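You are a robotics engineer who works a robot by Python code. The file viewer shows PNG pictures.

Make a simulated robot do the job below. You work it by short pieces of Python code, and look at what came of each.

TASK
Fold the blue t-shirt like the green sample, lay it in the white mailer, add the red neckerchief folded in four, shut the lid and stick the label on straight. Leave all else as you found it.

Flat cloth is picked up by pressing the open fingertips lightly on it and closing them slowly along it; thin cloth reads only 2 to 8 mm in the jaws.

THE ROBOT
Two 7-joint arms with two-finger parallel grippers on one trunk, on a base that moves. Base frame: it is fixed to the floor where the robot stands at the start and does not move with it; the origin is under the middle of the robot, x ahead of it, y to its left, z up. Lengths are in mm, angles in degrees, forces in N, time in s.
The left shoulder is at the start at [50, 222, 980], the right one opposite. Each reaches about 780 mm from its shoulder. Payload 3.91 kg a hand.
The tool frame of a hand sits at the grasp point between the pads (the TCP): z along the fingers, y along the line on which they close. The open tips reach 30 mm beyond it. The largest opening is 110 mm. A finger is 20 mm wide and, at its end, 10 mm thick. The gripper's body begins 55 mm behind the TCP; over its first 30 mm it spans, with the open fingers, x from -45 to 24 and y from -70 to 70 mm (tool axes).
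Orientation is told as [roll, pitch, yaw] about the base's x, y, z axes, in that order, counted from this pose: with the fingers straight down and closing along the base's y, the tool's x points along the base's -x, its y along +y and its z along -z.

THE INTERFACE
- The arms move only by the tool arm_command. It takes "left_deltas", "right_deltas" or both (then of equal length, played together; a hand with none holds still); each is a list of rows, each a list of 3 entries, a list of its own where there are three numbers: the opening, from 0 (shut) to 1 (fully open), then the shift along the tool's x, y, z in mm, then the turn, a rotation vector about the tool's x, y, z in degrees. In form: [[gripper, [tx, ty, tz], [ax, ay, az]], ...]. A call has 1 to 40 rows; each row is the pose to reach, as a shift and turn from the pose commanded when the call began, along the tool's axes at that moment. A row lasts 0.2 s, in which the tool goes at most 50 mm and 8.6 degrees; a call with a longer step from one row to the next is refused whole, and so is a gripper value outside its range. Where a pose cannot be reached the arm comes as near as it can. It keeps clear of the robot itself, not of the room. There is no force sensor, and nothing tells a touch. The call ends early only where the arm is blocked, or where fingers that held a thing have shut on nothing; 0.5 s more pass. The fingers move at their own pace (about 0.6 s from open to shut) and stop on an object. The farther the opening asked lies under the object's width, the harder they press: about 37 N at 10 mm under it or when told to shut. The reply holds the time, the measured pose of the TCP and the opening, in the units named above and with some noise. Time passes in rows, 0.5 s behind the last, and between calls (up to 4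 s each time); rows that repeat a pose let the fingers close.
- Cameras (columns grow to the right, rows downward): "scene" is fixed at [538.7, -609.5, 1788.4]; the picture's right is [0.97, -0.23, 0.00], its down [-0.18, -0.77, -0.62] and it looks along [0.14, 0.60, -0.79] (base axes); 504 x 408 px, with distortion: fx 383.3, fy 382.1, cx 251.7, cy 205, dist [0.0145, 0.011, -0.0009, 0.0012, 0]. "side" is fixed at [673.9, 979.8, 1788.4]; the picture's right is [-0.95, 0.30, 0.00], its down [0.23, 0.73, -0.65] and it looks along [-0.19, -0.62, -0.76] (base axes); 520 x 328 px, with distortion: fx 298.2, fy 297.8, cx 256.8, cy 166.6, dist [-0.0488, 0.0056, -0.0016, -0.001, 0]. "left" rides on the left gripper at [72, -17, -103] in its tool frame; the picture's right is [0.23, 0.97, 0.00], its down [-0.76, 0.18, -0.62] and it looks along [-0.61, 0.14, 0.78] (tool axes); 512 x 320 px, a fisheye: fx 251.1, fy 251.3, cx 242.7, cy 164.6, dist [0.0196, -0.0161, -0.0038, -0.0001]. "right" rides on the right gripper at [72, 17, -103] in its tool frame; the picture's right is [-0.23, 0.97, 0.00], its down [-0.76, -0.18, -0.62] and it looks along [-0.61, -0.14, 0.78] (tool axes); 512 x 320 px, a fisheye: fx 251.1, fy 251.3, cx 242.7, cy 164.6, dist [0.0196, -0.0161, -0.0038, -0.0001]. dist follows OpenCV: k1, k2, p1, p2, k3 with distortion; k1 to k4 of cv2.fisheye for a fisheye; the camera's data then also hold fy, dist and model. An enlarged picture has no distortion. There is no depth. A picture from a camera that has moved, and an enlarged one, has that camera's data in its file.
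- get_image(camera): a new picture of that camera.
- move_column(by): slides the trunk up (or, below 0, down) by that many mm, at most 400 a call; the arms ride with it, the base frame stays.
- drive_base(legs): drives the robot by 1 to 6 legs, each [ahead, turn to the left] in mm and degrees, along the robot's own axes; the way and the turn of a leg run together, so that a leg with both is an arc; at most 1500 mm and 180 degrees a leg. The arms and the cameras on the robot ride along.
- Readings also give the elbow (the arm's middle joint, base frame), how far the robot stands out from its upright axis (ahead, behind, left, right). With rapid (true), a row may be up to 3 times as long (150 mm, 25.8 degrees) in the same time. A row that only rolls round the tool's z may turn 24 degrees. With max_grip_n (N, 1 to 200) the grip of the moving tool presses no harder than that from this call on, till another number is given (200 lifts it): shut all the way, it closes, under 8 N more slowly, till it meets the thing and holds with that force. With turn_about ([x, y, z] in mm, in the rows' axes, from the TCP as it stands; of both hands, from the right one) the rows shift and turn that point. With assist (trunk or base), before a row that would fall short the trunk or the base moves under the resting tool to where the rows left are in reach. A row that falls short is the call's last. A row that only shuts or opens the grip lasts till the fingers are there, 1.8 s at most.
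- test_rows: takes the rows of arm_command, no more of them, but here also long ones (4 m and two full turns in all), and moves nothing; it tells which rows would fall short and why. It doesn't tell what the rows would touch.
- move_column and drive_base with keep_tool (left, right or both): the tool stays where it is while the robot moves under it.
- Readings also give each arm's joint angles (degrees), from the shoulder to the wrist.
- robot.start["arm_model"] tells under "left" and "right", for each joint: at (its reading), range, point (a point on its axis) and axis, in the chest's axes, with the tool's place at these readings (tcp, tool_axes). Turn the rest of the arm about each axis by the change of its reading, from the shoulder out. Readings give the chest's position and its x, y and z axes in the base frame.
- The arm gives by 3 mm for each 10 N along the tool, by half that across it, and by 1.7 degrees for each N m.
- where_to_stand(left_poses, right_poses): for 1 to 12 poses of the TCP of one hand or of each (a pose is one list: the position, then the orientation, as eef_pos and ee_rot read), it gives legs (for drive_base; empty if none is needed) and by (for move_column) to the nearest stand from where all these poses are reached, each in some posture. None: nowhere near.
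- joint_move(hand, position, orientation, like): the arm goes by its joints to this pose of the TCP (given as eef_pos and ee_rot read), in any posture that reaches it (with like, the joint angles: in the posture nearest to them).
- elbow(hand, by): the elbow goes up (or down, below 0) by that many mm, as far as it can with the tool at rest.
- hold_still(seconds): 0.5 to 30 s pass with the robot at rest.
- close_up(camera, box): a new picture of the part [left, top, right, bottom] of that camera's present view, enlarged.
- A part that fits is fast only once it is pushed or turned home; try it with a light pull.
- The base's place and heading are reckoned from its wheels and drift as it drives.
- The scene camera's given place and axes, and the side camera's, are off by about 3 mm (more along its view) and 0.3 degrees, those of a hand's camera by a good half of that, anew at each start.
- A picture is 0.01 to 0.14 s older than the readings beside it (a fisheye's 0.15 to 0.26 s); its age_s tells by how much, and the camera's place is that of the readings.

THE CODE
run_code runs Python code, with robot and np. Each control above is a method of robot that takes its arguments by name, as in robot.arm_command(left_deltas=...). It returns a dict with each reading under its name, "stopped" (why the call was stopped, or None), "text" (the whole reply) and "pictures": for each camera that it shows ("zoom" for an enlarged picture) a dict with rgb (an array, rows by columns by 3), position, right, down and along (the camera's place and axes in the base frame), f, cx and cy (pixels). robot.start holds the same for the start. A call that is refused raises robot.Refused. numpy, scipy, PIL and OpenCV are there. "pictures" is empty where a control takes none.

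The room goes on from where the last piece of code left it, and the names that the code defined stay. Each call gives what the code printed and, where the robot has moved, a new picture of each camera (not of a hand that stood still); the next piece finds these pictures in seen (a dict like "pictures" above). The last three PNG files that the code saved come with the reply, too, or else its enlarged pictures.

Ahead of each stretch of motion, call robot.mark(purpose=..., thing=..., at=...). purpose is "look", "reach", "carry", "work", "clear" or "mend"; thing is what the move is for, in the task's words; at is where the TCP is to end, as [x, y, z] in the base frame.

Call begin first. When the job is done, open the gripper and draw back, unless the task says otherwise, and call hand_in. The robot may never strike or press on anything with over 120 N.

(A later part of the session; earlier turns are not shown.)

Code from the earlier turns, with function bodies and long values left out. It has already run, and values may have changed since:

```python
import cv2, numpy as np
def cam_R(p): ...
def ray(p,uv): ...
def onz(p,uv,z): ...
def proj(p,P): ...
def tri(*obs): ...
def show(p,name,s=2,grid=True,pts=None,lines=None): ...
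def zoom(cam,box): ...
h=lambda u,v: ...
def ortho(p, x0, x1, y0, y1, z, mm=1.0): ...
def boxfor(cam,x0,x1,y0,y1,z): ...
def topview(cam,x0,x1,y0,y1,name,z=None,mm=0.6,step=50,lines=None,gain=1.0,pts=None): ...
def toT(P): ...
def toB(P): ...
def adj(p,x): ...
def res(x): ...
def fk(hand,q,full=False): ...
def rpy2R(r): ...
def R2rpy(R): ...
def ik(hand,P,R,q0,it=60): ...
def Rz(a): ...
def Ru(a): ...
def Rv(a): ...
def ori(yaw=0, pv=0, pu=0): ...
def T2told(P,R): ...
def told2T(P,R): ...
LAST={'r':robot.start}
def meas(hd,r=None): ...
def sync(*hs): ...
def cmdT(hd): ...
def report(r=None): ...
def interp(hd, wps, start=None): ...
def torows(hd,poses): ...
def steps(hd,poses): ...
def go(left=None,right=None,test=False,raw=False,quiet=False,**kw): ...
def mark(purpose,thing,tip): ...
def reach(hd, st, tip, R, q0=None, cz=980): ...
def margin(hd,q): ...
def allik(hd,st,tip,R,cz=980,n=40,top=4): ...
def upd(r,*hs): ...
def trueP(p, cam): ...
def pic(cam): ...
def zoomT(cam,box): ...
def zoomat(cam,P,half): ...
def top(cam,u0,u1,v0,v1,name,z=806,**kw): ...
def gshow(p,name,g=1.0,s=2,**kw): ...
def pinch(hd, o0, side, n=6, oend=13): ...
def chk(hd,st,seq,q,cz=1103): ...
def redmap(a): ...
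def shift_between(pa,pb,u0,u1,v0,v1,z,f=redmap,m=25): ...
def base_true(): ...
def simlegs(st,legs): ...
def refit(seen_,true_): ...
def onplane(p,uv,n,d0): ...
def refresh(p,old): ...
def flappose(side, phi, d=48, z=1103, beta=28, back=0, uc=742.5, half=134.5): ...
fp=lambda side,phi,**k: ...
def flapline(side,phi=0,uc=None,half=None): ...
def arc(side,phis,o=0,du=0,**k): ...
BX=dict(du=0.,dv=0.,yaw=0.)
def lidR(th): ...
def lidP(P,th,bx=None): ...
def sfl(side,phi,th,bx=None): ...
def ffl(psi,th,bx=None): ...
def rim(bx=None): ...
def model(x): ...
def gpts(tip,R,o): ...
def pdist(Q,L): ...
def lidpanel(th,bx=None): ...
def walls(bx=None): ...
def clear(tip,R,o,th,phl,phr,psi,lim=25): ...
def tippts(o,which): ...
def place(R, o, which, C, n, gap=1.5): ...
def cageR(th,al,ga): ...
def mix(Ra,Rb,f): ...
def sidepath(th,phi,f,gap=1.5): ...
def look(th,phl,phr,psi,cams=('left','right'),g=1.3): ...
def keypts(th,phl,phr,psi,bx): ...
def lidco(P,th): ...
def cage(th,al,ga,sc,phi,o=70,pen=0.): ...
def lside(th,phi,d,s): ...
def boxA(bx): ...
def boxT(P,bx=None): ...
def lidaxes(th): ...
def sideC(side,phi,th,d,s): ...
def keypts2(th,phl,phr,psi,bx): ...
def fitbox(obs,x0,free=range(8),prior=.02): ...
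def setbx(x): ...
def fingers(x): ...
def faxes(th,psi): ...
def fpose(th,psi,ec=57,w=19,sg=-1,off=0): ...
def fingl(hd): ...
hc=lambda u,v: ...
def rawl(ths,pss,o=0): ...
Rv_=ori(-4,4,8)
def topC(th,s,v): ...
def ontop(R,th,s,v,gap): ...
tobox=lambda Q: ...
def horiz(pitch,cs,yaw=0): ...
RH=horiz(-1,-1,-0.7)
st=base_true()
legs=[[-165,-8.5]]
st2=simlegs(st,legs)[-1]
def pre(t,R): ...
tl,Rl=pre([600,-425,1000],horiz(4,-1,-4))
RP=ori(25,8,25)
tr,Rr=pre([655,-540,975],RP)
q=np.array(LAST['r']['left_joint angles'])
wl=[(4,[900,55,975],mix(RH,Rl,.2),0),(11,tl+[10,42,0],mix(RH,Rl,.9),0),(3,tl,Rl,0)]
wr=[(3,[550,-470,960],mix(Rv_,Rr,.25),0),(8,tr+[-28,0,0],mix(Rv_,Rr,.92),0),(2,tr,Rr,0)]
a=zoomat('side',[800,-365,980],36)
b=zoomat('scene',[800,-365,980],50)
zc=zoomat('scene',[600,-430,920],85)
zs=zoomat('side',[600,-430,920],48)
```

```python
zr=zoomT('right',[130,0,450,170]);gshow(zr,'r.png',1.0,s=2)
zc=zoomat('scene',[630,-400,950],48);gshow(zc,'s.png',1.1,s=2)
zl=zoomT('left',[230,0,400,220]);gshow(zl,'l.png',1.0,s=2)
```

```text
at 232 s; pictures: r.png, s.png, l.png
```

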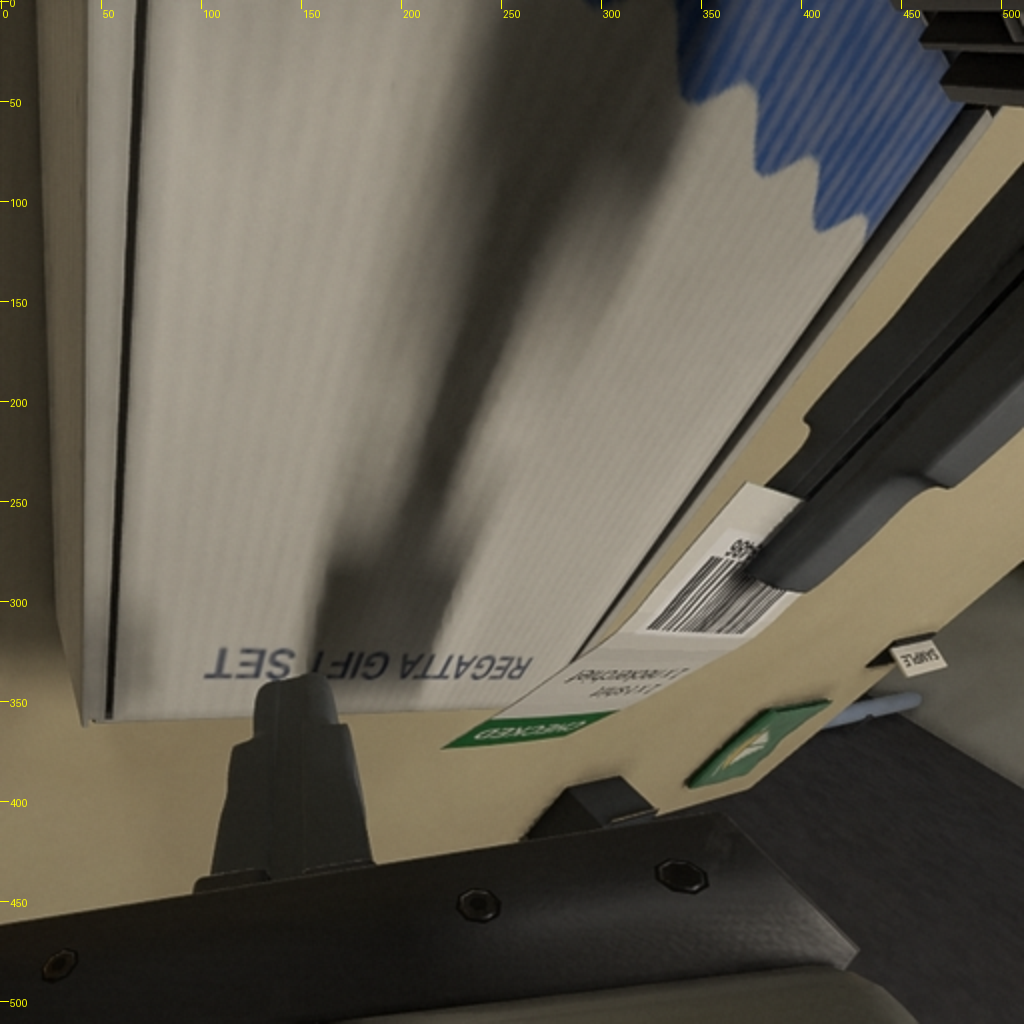

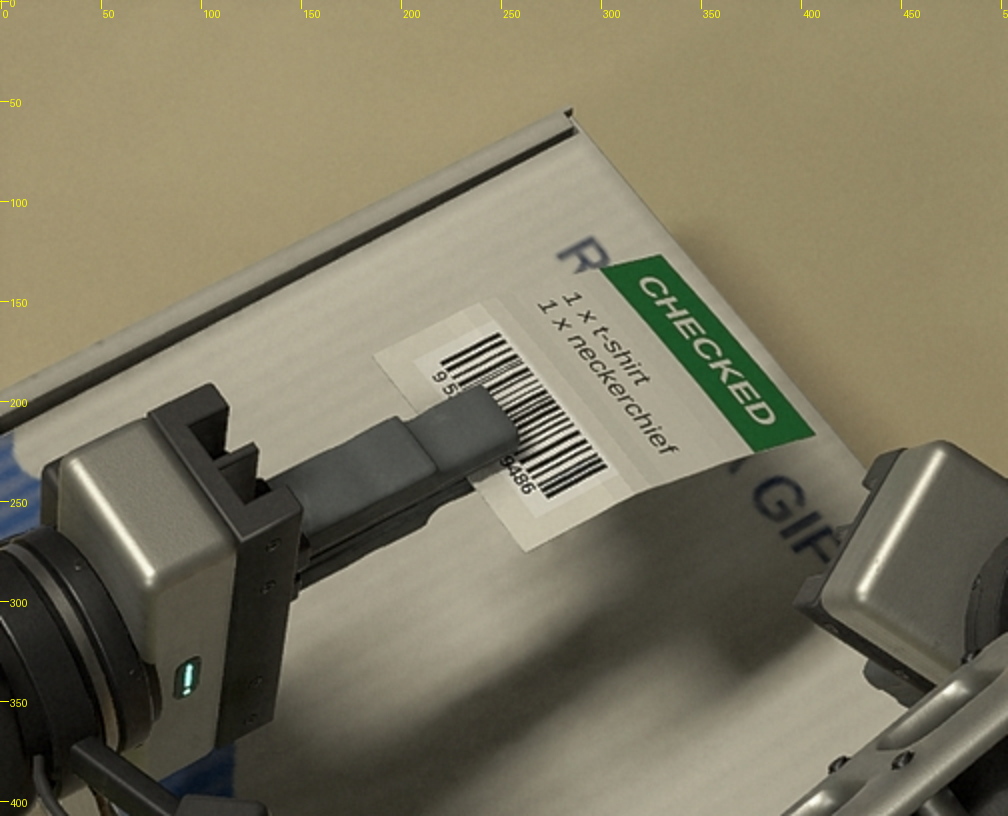

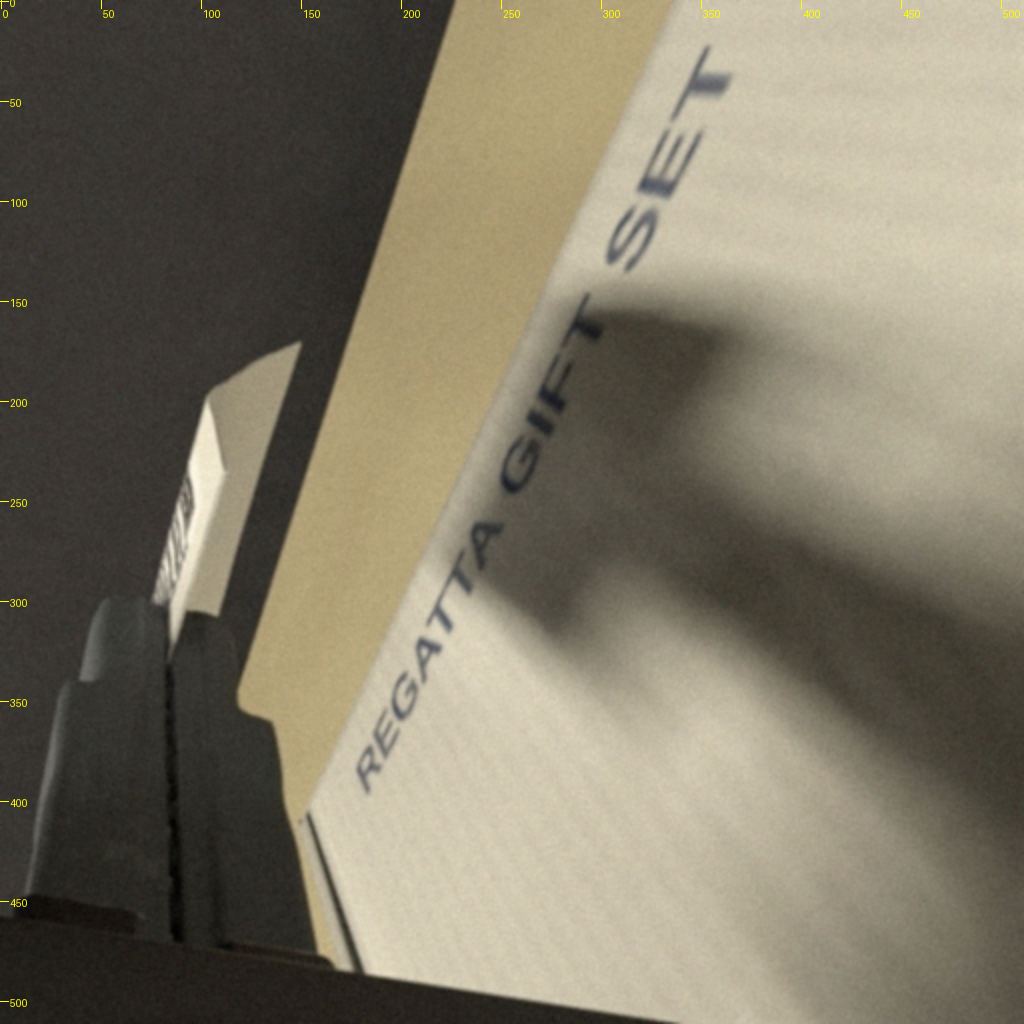

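```python
def angv(Q): d=Q[0]-Q[1];d=d*np.sign(d[1]);return round(float(np.degrees(np.arctan2(-d[0],d[1]))),2)
def angu(Q): d=Q[0]-Q[1];d=d*np.sign(d[0]);return round(float(np.degrees(np.arctan2(d[1],d[0]))),2)
print('scene: hinge',angv(onz(zc,[h(579,131),h(865,472)],896)),'left wall',angu(onz(zc,[h(568,107),h(0,393)],896)),'label far',angv(onz(zc,[h(661,254),h(816,435)],962)),'green',angv(onz(zc,[h(598,267),h(755,453)],975)),'near',angv(onz(zc,[h(373,355),h(527,552)],1002)))
Qa=onz(zr,[h(82,725),h(88,0)],895.5);Qb=onz(zr,[h(112,719),h(495,708)],895.5);Qc=onz(zr,[h(110,717),h(141,0)],895);Qd=onz(zr,[h(592,645),h(1000,112)],895.5)
print('right cam: wall',angu(Qa),'hinge',angv(Qb),'gap',angu(Qc),'left wall',angu(Qd));print(Qa.round(1),Qb.round(1),Qd.round(1))
Qe=onz(zl,[h(306,810),h(676,0)],895.5);print('left cam hinge',angv(Qe),Qe.round(1))
P,R=meas('left');tip=P+30*R[:,2];print('tool yaw',np.degrees(np.arctan2(R[1,2],R[0,2])).round(2),'x axis',R[:,0].round(3).tolist())
for k,a_,b_,c_ in[('farR',(441,748),(301,342),(816,435)),('nearR',(748,482),(225,471),(527,552))]:
    Q,e_=tri((zr,h(*a_)),(zl,h(*b_)));print(k,Q,e_,((Q-tip)@R).round(1),tri((zr,h(*a_)),(zl,h(*b_)),(zc,h(*c_))))
Q,e_=tri((zr,h(631,617)),(zl,h(208,397)));print('hinge1 R',Q,e_,((Q-tip)@R).round(1))
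print('text T foot',tri((zr,h(222,648)),(zl,h(731,76))),'BR text',onz(zr,[h(222,648),h(525,655)],894.5).round(1),'wave',onz(zr,[h(693,104),h(764,177),h(820,232)],890).round(1))
```

```text
scene: hinge -4.82 left wall -5.01 label far -4.05 green -3.89 near -3.71
right cam: wall -5.04 hinge -5.19 gap -4.57 left wall -5.52
[[ 721.6 -591.8  895.5]
 [ 542.5 -576.   895.5]] [[ 719.9 -579.6  895.5]
 [ 741.3 -344.3  895.5]] [[ 697.5 -290.6  895.5]
 [ 483.8 -270.   895.5]]
left cam hinge -5.06 [[ 747.2 -298.2  895.5]
 [ 724.9 -550.7  895.5]]
tool yaw -3.88 x axis [-0.068, -0.998, 0.002]
farR [ 687.7 -467.3  969.1] [0.4, 0.4] [37.5 25.2 92.8] (array([ 689. , -467.3,  968.8]), [1.0, 0.4, 0.9])
nearR [ 580.1 -460.3 1002.2] [0.1, 0.1] [ 37.7   0.1 -17.2] (array([ 581.5, -460.5, 1002.3]), [1.4, 0.6, 1.7])
hinge1 R [ 613.3 -463.3 1000.5] [0.2, 0.2] [38.5 -0.6 16.2]
text T foot (array([ 686.7, -533.9,  896.4]), [0.2, 0.2]) BR text [[ 687.8 -533.3  894.5]
 [ 702.3 -344.6  894.5]] wave [[ 514.6 -407.   890. ]
 [ 518.8 -361.3  890. ]
 [ 522.7 -315.8  890. ]]
at 232 s; pictures: none, as the robot has not moved
```

```python
YW=-5.05;av=Rz(YW)[:,0];bv=Rz(YW)[:,1];C0=np.array([734.8,-442.6,0])
zlid=lambda a:895.8+a*0.014
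LP=lambda a,b,hh:C0+a*av+b*bv+[0,0,zlid(a)+hh]
AF=-76.
def lay(h1,p,short=0):
    a1=AF-np.sqrt((80.6-short)**2-h1**2);R=horiz(p,-1,YW-0.1);return LP(a1,0,h1)-16.2*R[:,2]-[0,0,0.8],R
wl=[(3,*lay(62,21),0),(1,*lay(50,24),0),(2,*lay(24,31,.3),0),(3,*lay(3,36,.5),0)]
def presspose(a,b,hh,R=None):
    R=RP if R is None else R;return place(R,0,'both',LP(a,b,0),np.array([0,0,1.]),hh)
wr=[(4,[648,-525,965],RP,0),(5,presspose(-98,0,14),RP,0)]
BX.update(du=-8.5,dv=6.5,yaw=YW)
for (P,R,o),(P2,R2,o2) in zip(interp('left',wl),interp('right',wr)):
    t=P+30*R[:,2];t2=P2+30*R2[:,2];A_=np.vstack(list(gpts(t,R,0).values()));B_=np.vstack(list(gpts(t2,R2,0).values()))
    print(t.round(),{k:v for k,v in clear(t,R,0,-1,90,90,90,20).items() if k[-1] not in 'LRF'},t2.round(),'hands',np.linalg.norm(A_[:,None]-B_[None],axis=2).min().round())
print(rim().round(1))
go(left=wl,right=wr+[(2,presspose(-98,0,-6),RP,0)],test=True)
```

```text
[ 599. -427.  987.] {} [ 653. -537.  974.] hands 96.0
[ 596. -429.  973.] {} [ 651. -534.  972.] hands 90.0
[ 593. -430.  961.] {} [ 650. -530.  969.] hands 83.0
[ 581. -429.  950.] {} [ 648. -525.  965.] hands 83.0
[ 573. -428.  937.] {'body:wf': 18.1} [ 646. -516.  960.] hands 77.0
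[ 569. -428.  925.] {'body:wf': 16.7} [ 644. -502.  951.] hands 65.0
[ 568. -428.  917.] {'f+:lid': 13.0, 'body:wf': 14.9} [ 642. -483.  941.] hands 52.0
[ 567. -428.  910.] {'f+:lid': 6.3, 'f-:lid': 14.4, 'body:wf': 14.6} [ 640. -460.  928.] hands 43.0
[ 566. -428.  905.] {'f+:lid': 1.8, 'f-:lid': 9.8, 'body:wf': 14.9} [ 637. -434.  915.] hands 27.0
[[ 748.  -293.7  896.5]
 [ 722.4 -592.1  896.5]
 [ 457.8 -569.2  896.5]
 [ 485.1 -271.5  896.5]
 [ 748.  -293.7  896.5]]
{'left': (np.float64(14.7), np.float64(5.6)), 'right': (np.float64(28.3), np.float64(0.1))} 11
every row is in reach
at 232 s; pictures: scene, side
```

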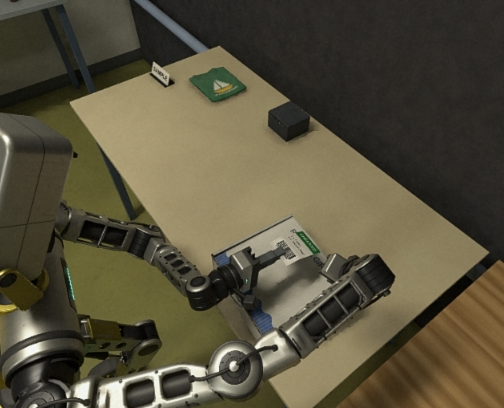

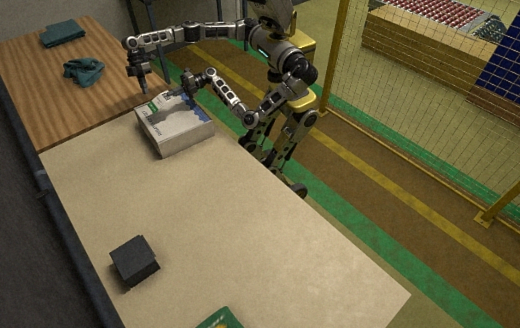

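```python
RP=ori(38,8,25)
wr=[(3,[648,-522,963],mix(cmdT('right')[1],RP,.35),0),(4,presspose(-97,-12,24),mix(cmdT('right')[1],RP,.9),0),(2,presspose(-98,0,14),RP,0)]
print(steps('right',interp('right',wr)))
mark('carry','label',wl[-1][1])
go(left=wl,right=wr)
LT=[LP(a,b,0.5) for a,b in[(-76,38),(-76,-38),(-190,-38),(-190,38),(-76,38)]]
zr=zoomT('right',[130,0,400,200]);gshow(zr,'r.png',1.0,s=2,lines=[LT])
zs=zoomat('side',[600,-430,905],36);gshow(zs,'s.png',1.1,s=2,lines=[LT])
zl=zoomT('left',[160,0,380,220]);gshow(zl,'l.png',1.0,s=2,lines=[LT])
```

```text
(np.float64(25.8), np.float64(1.8))
left T [ 541.6 -425.9  923. ] tip [ 565.8 -428.1  905.5] err [-0.6 -0.4  0. ] 0.3 w 0.0 q [ 38. -14. -52.  91. 156.  95. -38.] elb [ 348. -169.  891.]
right T [ 632.5 -446.3  941.3] tip [ 636.7 -433.7  914.4] err [-0.5  0.3 -0.2] 0.1 w 0.0 q [ 88.  20. -85.  54. 106. -75. -14.] elb [ 376. -621. 1101.]
t 235.2 stopped None base [  90.9 -265.1] -9.1 chest z 1107.3
at 235 s; pictures: scene, right, left, side, r.png, s.png, l.png
```

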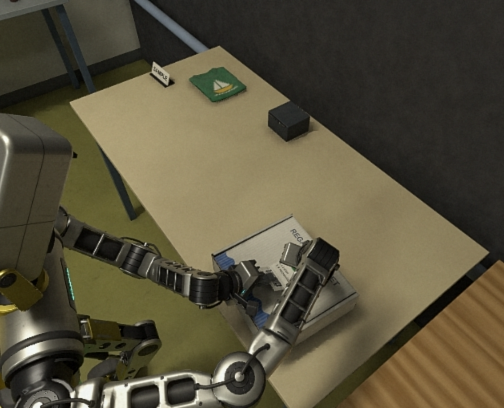

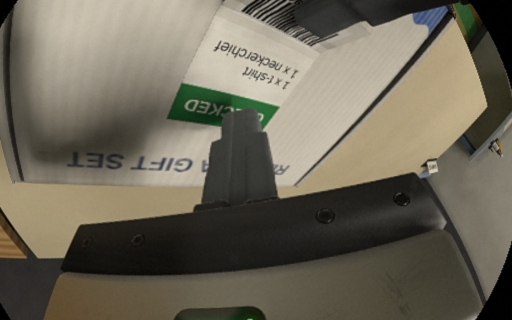

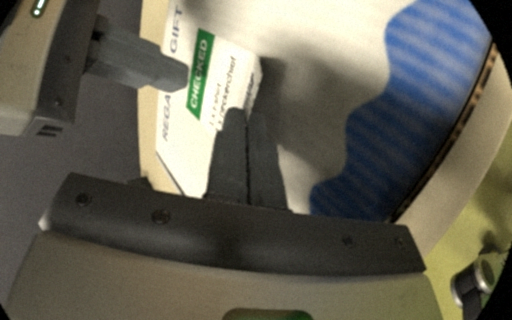

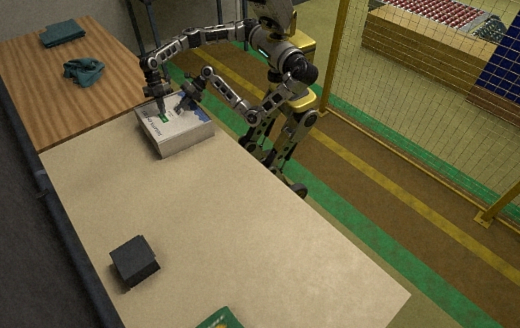

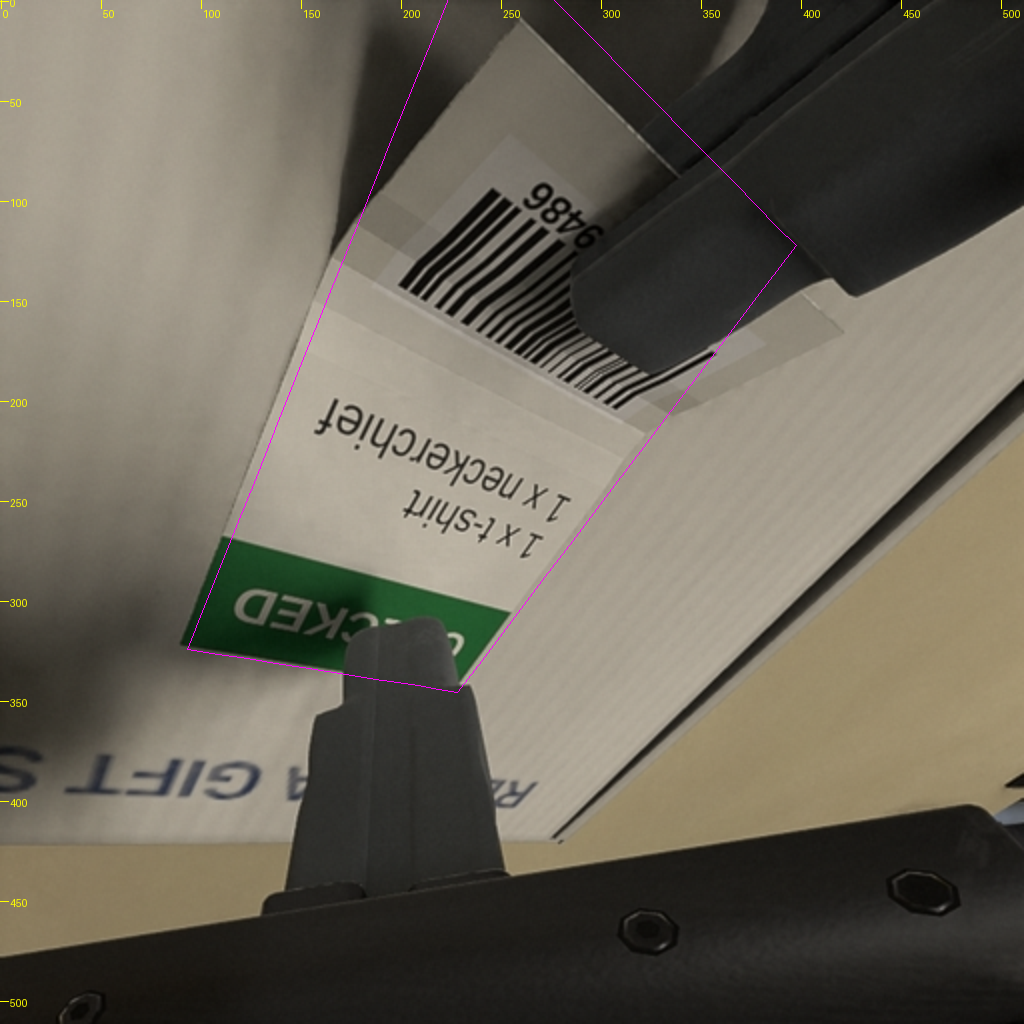

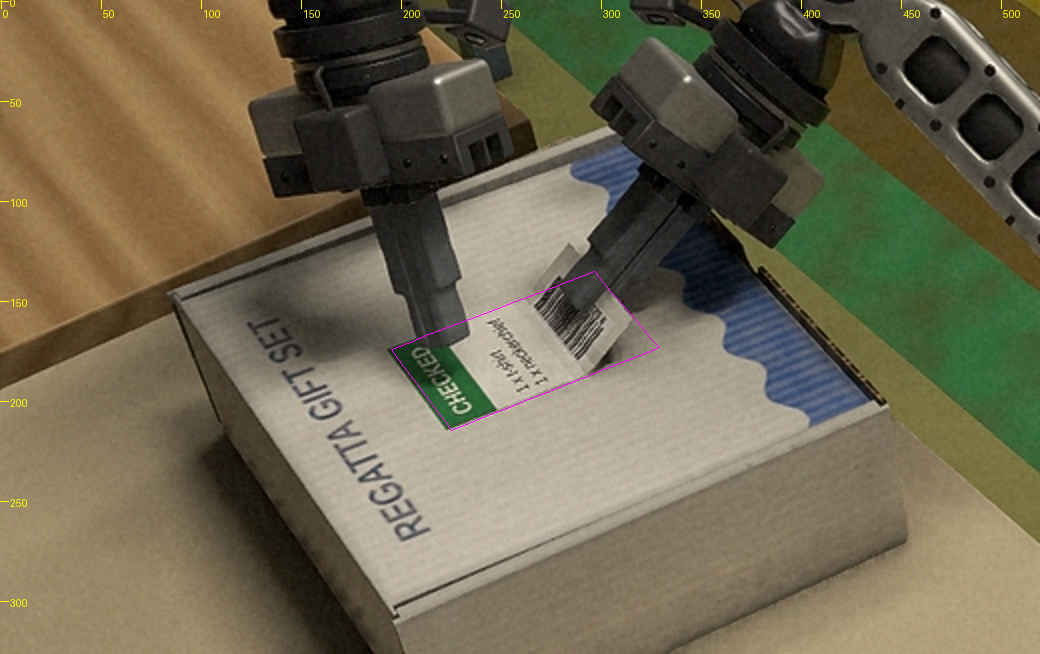

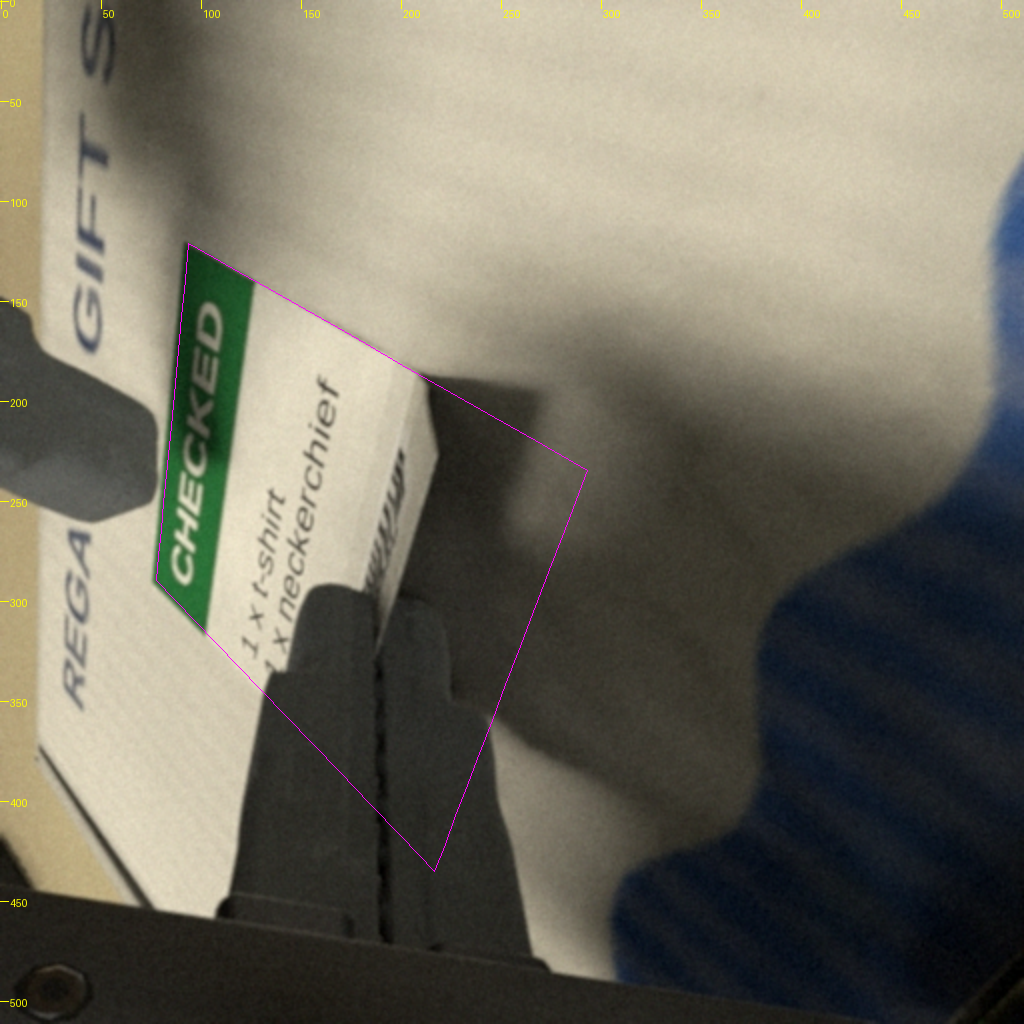

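```python
print('green edge',angv(onz(zr,[h(222,536),h(511,612)],895)),'side edge',angu(onz(zr,[h(181,645),h(315,300)],895)),'hinge',angv(onz(zr,[h(0,843),h(550,840)],895.8)),'left cam far edge',angv(onz(zl,[h(186,243),h(154,582)],895)),'hinge',angv(onz(zl,[h(44,0),h(39,745)],895.8)))
print('green corner z',tri((zr,h(222,536)),(zl,h(255,283))),tri((zr,h(511,612)),(zl,h(205,634))),tri((zr,h(181,645)),(zl,h(186,243))))
tp=presspose(-98,0,-6)
mark('work','label',tp)
go(right=[(3,tp,RP,0)])
zr=zoomT('right',[130,0,400,200]);gshow(zr,'r.png',1.0,s=2,lines=[LT])
zs=zoomat('side',[600,-430,905],36);gshow(zs,'s.png',1.1,s=2,lines=[LT])
zl=zoomT('left',[160,0,380,220]);gshow(zl,'l.png',1.0,s=2,lines=[LT])
```

```text
green edge -5.11 side edge -4.55 hinge -4.77 left cam far edge -5.04 hinge -4.49
green corner z (array([ 627.4, -472.2,  895.4]), [1.1, 1.1]) (array([ 634. , -397.2,  895.7]), [0.9, 0.9]) (array([ 655. , -474.4,  895.7]), [0.9, 0.9])
left T [ 541.9 -425.4  922.7] tip [ 566.1 -427.6  905.2] err [-0.2  0.1 -0.3] 0.2 w 0.0 q [ 38. -14. -52.  91. 157.  94. -38.] elb [ 347. -168.  891.]
right T [ 632.2 -446.3  925.9] tip [ 636.4 -433.7  899. ] err [-0.8  0.2  4.4] 0.2 w 0.0 q [ 86.  20. -85.  55. 105. -74. -15.] elb [ 376. -621. 1092.]
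t 236.4 stopped None base [  90.9 -265.1] -9.1 chest z 1107.4
at 236 s; pictures: scene, right, side, r.png, s.png, l.png
```

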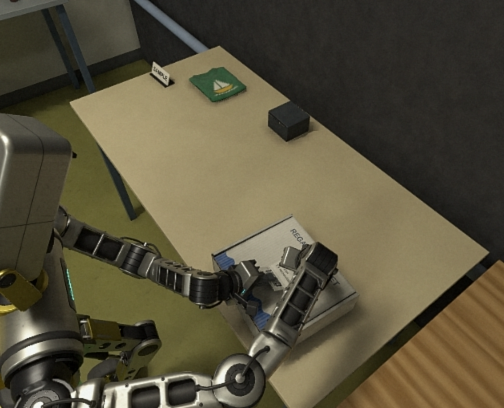

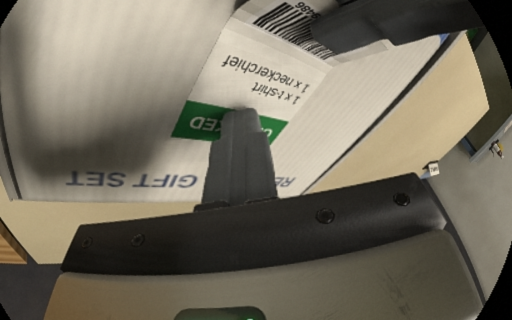

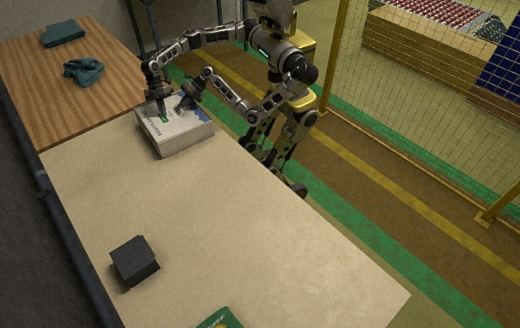

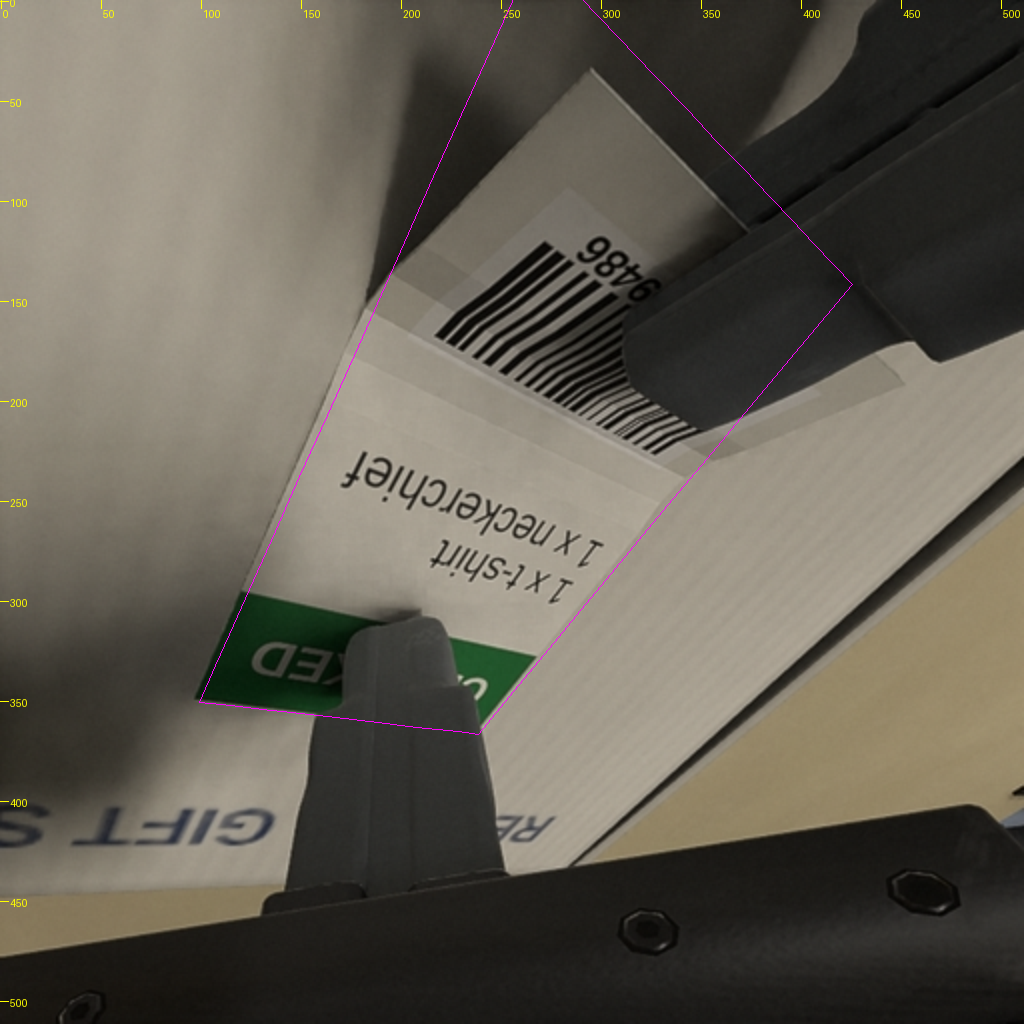

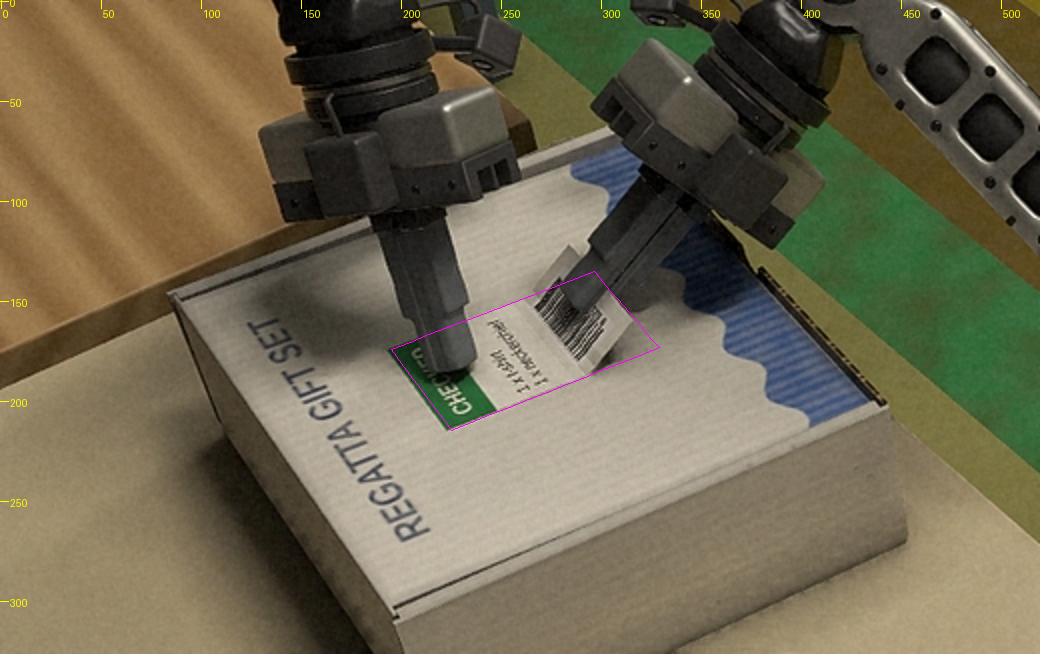

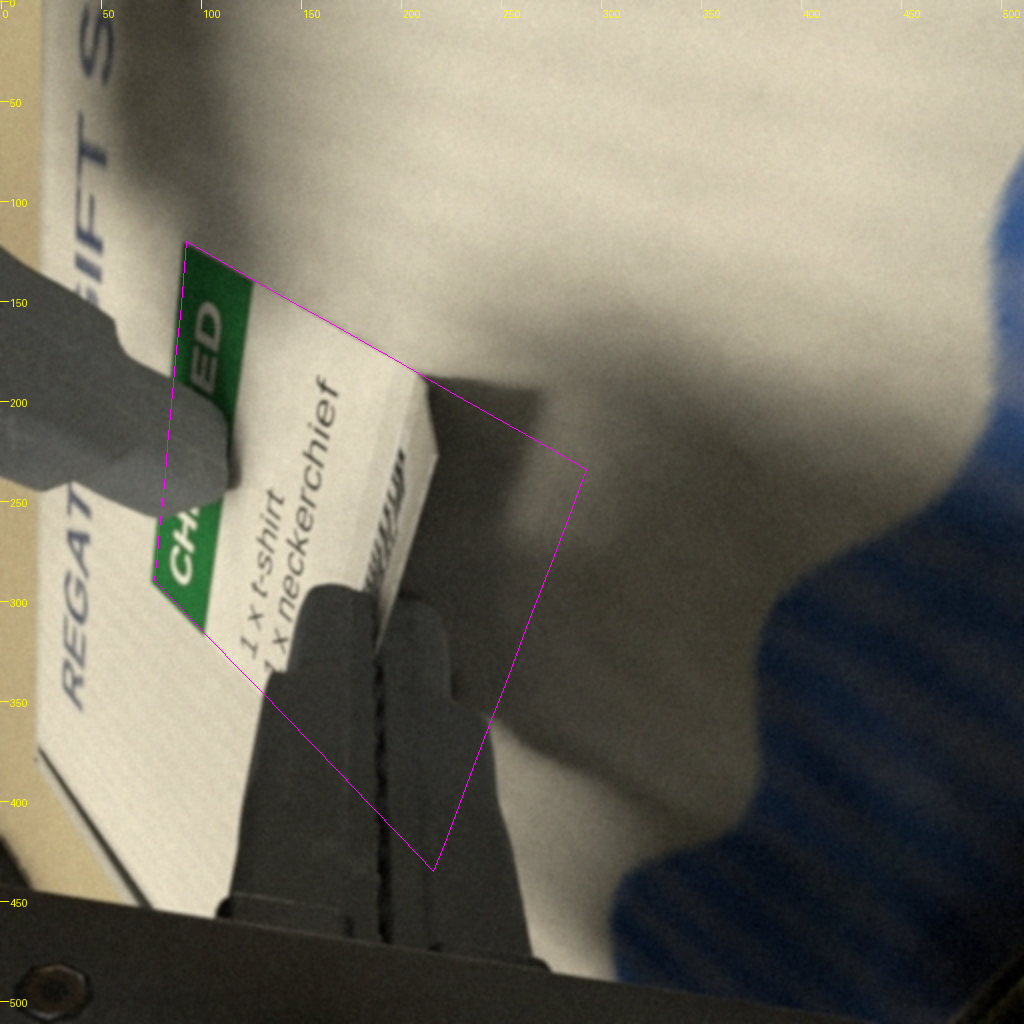

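```python
P,R=cmdT('left');t=P+30*R[:,2];print(R[:,1])
t1=t-6.5*R[:,1]-2*R[:,2];t2=t-7*R[:,1]-36*R[:,2]
Rend=horiz(22,-1,-14)
wl=[(1,t1,R,13),(3,t2,R,14),(6,[525,-320,1010],mix(R,Rend,.8),50),(2,[528,-295,1020],Rend,60)]
go(left=wl,test=True)
```

```text
[-0.6  0.1 -0.8]
{'left': (np.float64(27.8), np.float64(2.2))} 12
every row is in reach
at 236 s; pictures: scene, side
```

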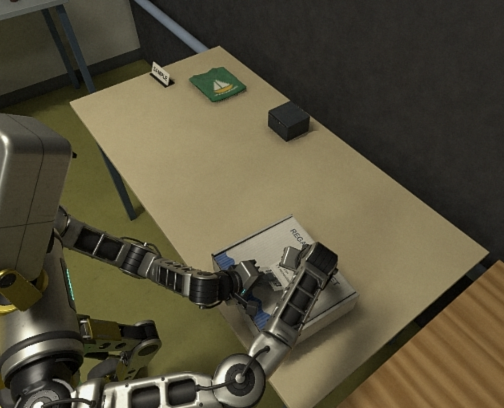

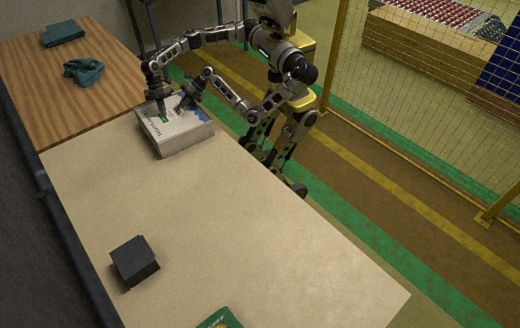

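```python
wl=[(1,t-3*R[:,1],R,13),(1,t1,R,13)]+wl[1:]
mark('clear','label',wl[-1][1])
go(left=wl)
zr=zoomT('right',[130,0,400,200]);gshow(zr,'r.png',1.0,s=2,lines=[LT])
zs=zoomat('side',[600,-430,905],36);gshow(zs,'s.png',1.1,s=2,lines=[LT])
gshow(pic('left'),'l.png',1.0,s=2,lines=[LT])
```

```text
left T [ 501.1 -288.6 1031.2] tip [ 528.1 -295.4 1020. ] err [ 0.1 -0.4 -0. ] 0.2 w 60.3 q [ 25.  -7. -36. 134. 155.  96. -71.] elb [ 304. -123.  847.]
right T [ 632.  -446.   925.2] tip [ 636.2 -433.4  898.3] err [-1.   0.5  3.7] 0.1 w 0.0 q [ 86.  20. -85.  55. 105. -74. -15.] elb [ 376. -621. 1091.]
t 240.1 stopped None base [  90.9 -265.1] -9.1 chest z 1107.3
at 240 s; pictures: scene, left, side, r.png, s.png, l.png
```

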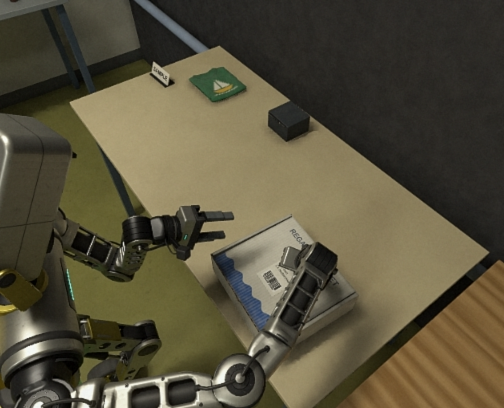

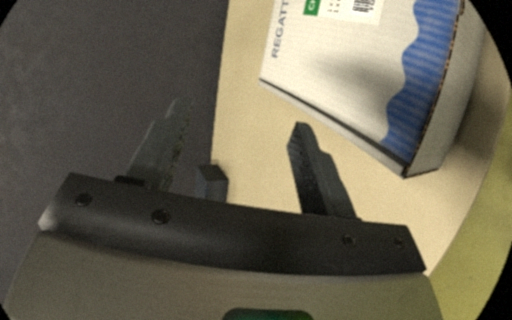

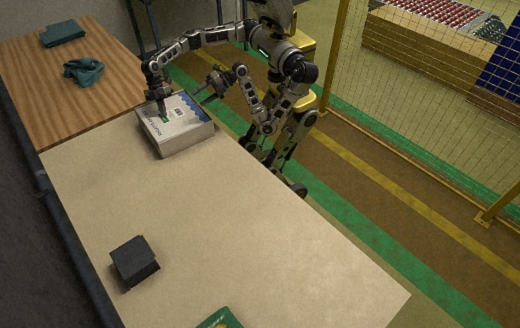

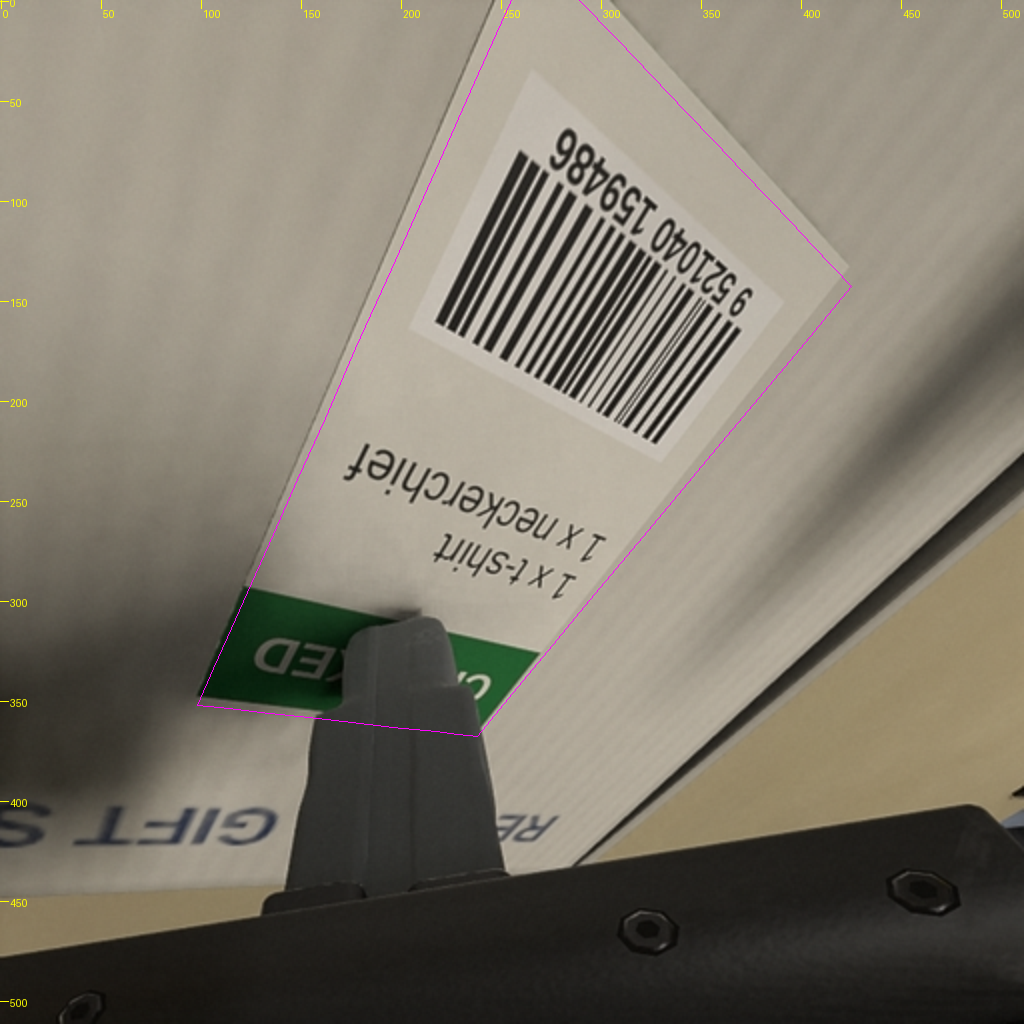

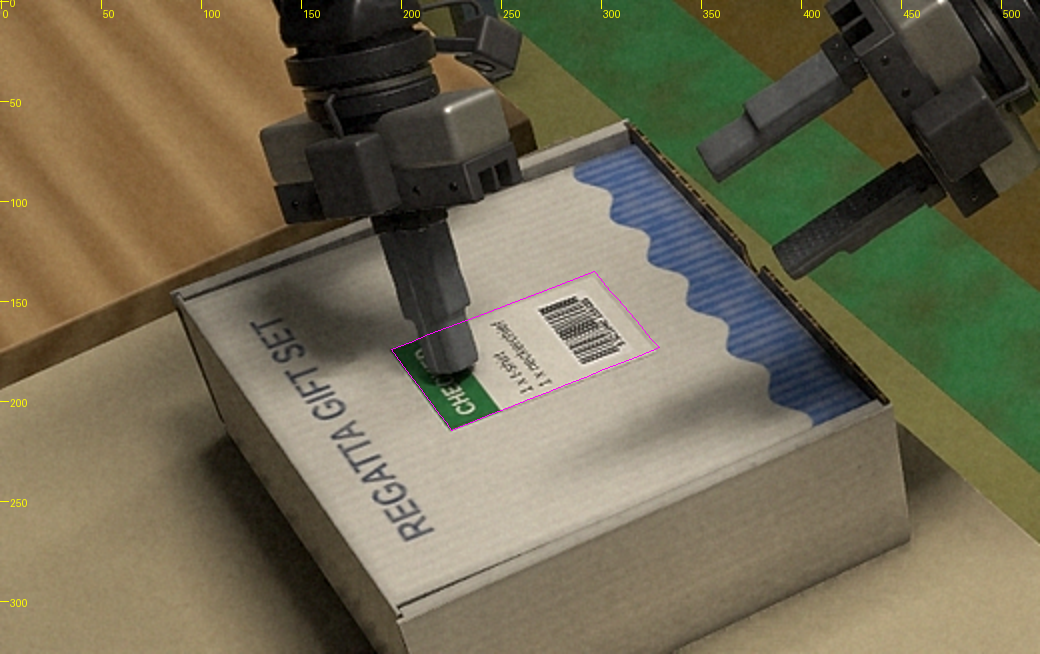

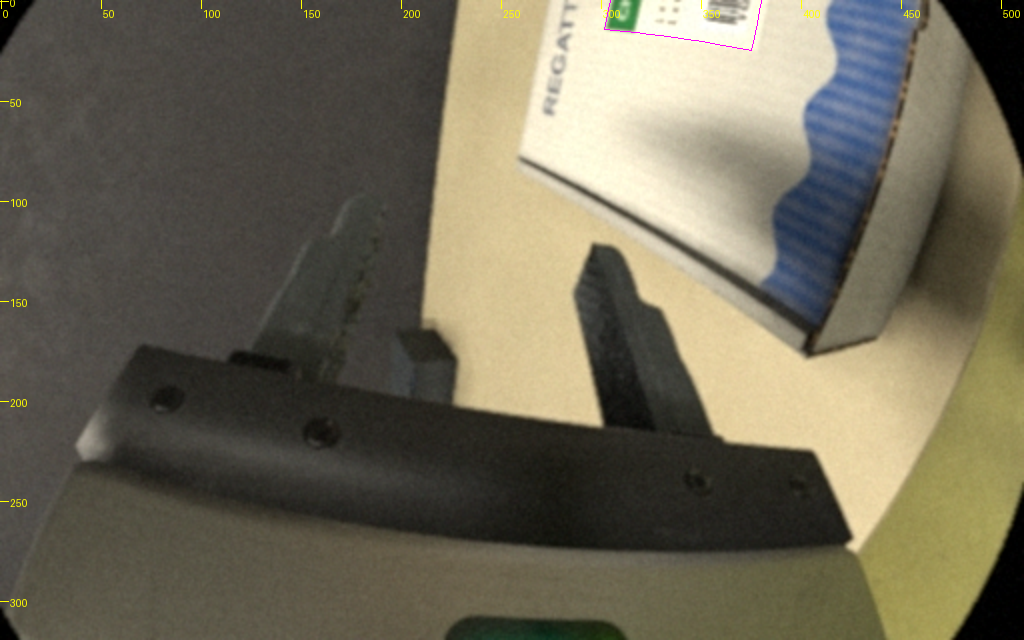

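```python
RQ=ori(YW,10,0);OP=38
def dab(a,hh):
    C=C0+a*av+[-1.0,0,0]+[0,0,895.8+0.03*a];Q=np.array([[x_,y_,0] for x_ in(-10,10) for y_ in(-29,29)])@RQ.T
    return C+[0,0,hh-Q[:,2].min()]
t0=cmdT('right')[0]+30*RP[:,2]
wr=[(2,t0+[0,0,16],mix(RP,RQ,.2),4),(5,dab(-90,12),RQ,OP),(2,dab(-90,-4),RQ,OP)]
print(steps('right',interp('right',wr)),[round(float(min(v[:,2].min() for v in gpts(P+30*R[:,2],R,o).values())),1) for P,R,o in interp('right',wr)])
go(right=wr,test=True)
```

```text
(np.float64(11.1), np.float64(7.4)) [899.2, 904.8, 904.8, 904.8, 904.9, 905.0, 905.1, 899.3, 889.1]
{'right': (np.float64(11.1), np.float64(7.4))} 9
every row is in reach
at 240 s; pictures: scene, side
```

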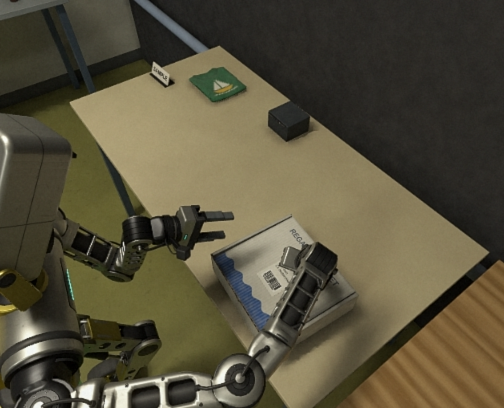

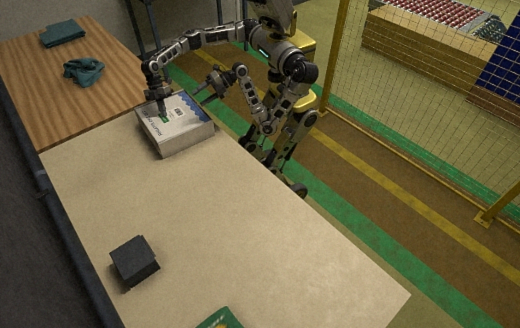

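```python
wr=[(2,t0+[0,0,16],mix(RP,RQ,.2),4),(5,dab(-80,12),RQ,OP),(2,dab(-80,-4),RQ,OP)]
mark('work','label',wr[-1][1])
go(right=wr)
zr=zoomT('right',[110,0,380,200]);gshow(zr,'r.png',1.0,s=2,lines=[LT])
zs=zoomat('side',[600,-430,905],36);gshow(zs,'s.png',1.1,s=2)
```

```text
left T [ 500.9 -288.8 1031.3] tip [ 527.9 -295.5 1020.1] err [-0.1 -0.5  0.1] 0.2 w 60.3 q [ 25.  -7. -36. 134. 155.  97. -71.] elb [ 305. -123.  846.]
right T [ 647.7 -435.7  925.3] tip [ 653.1 -435.8  895.8] err [-1.2 -0.2  4.2] 0.4 w 37.8 q [ 94.   8. -99.  49.  93. -78.  36.] elb [ 397. -561. 1126.]
t 242.2 stopped None base [  90.9 -265.1] -9.1 chest z 1106.4
at 242 s; pictures: scene, right, side, r.png, s.png
```

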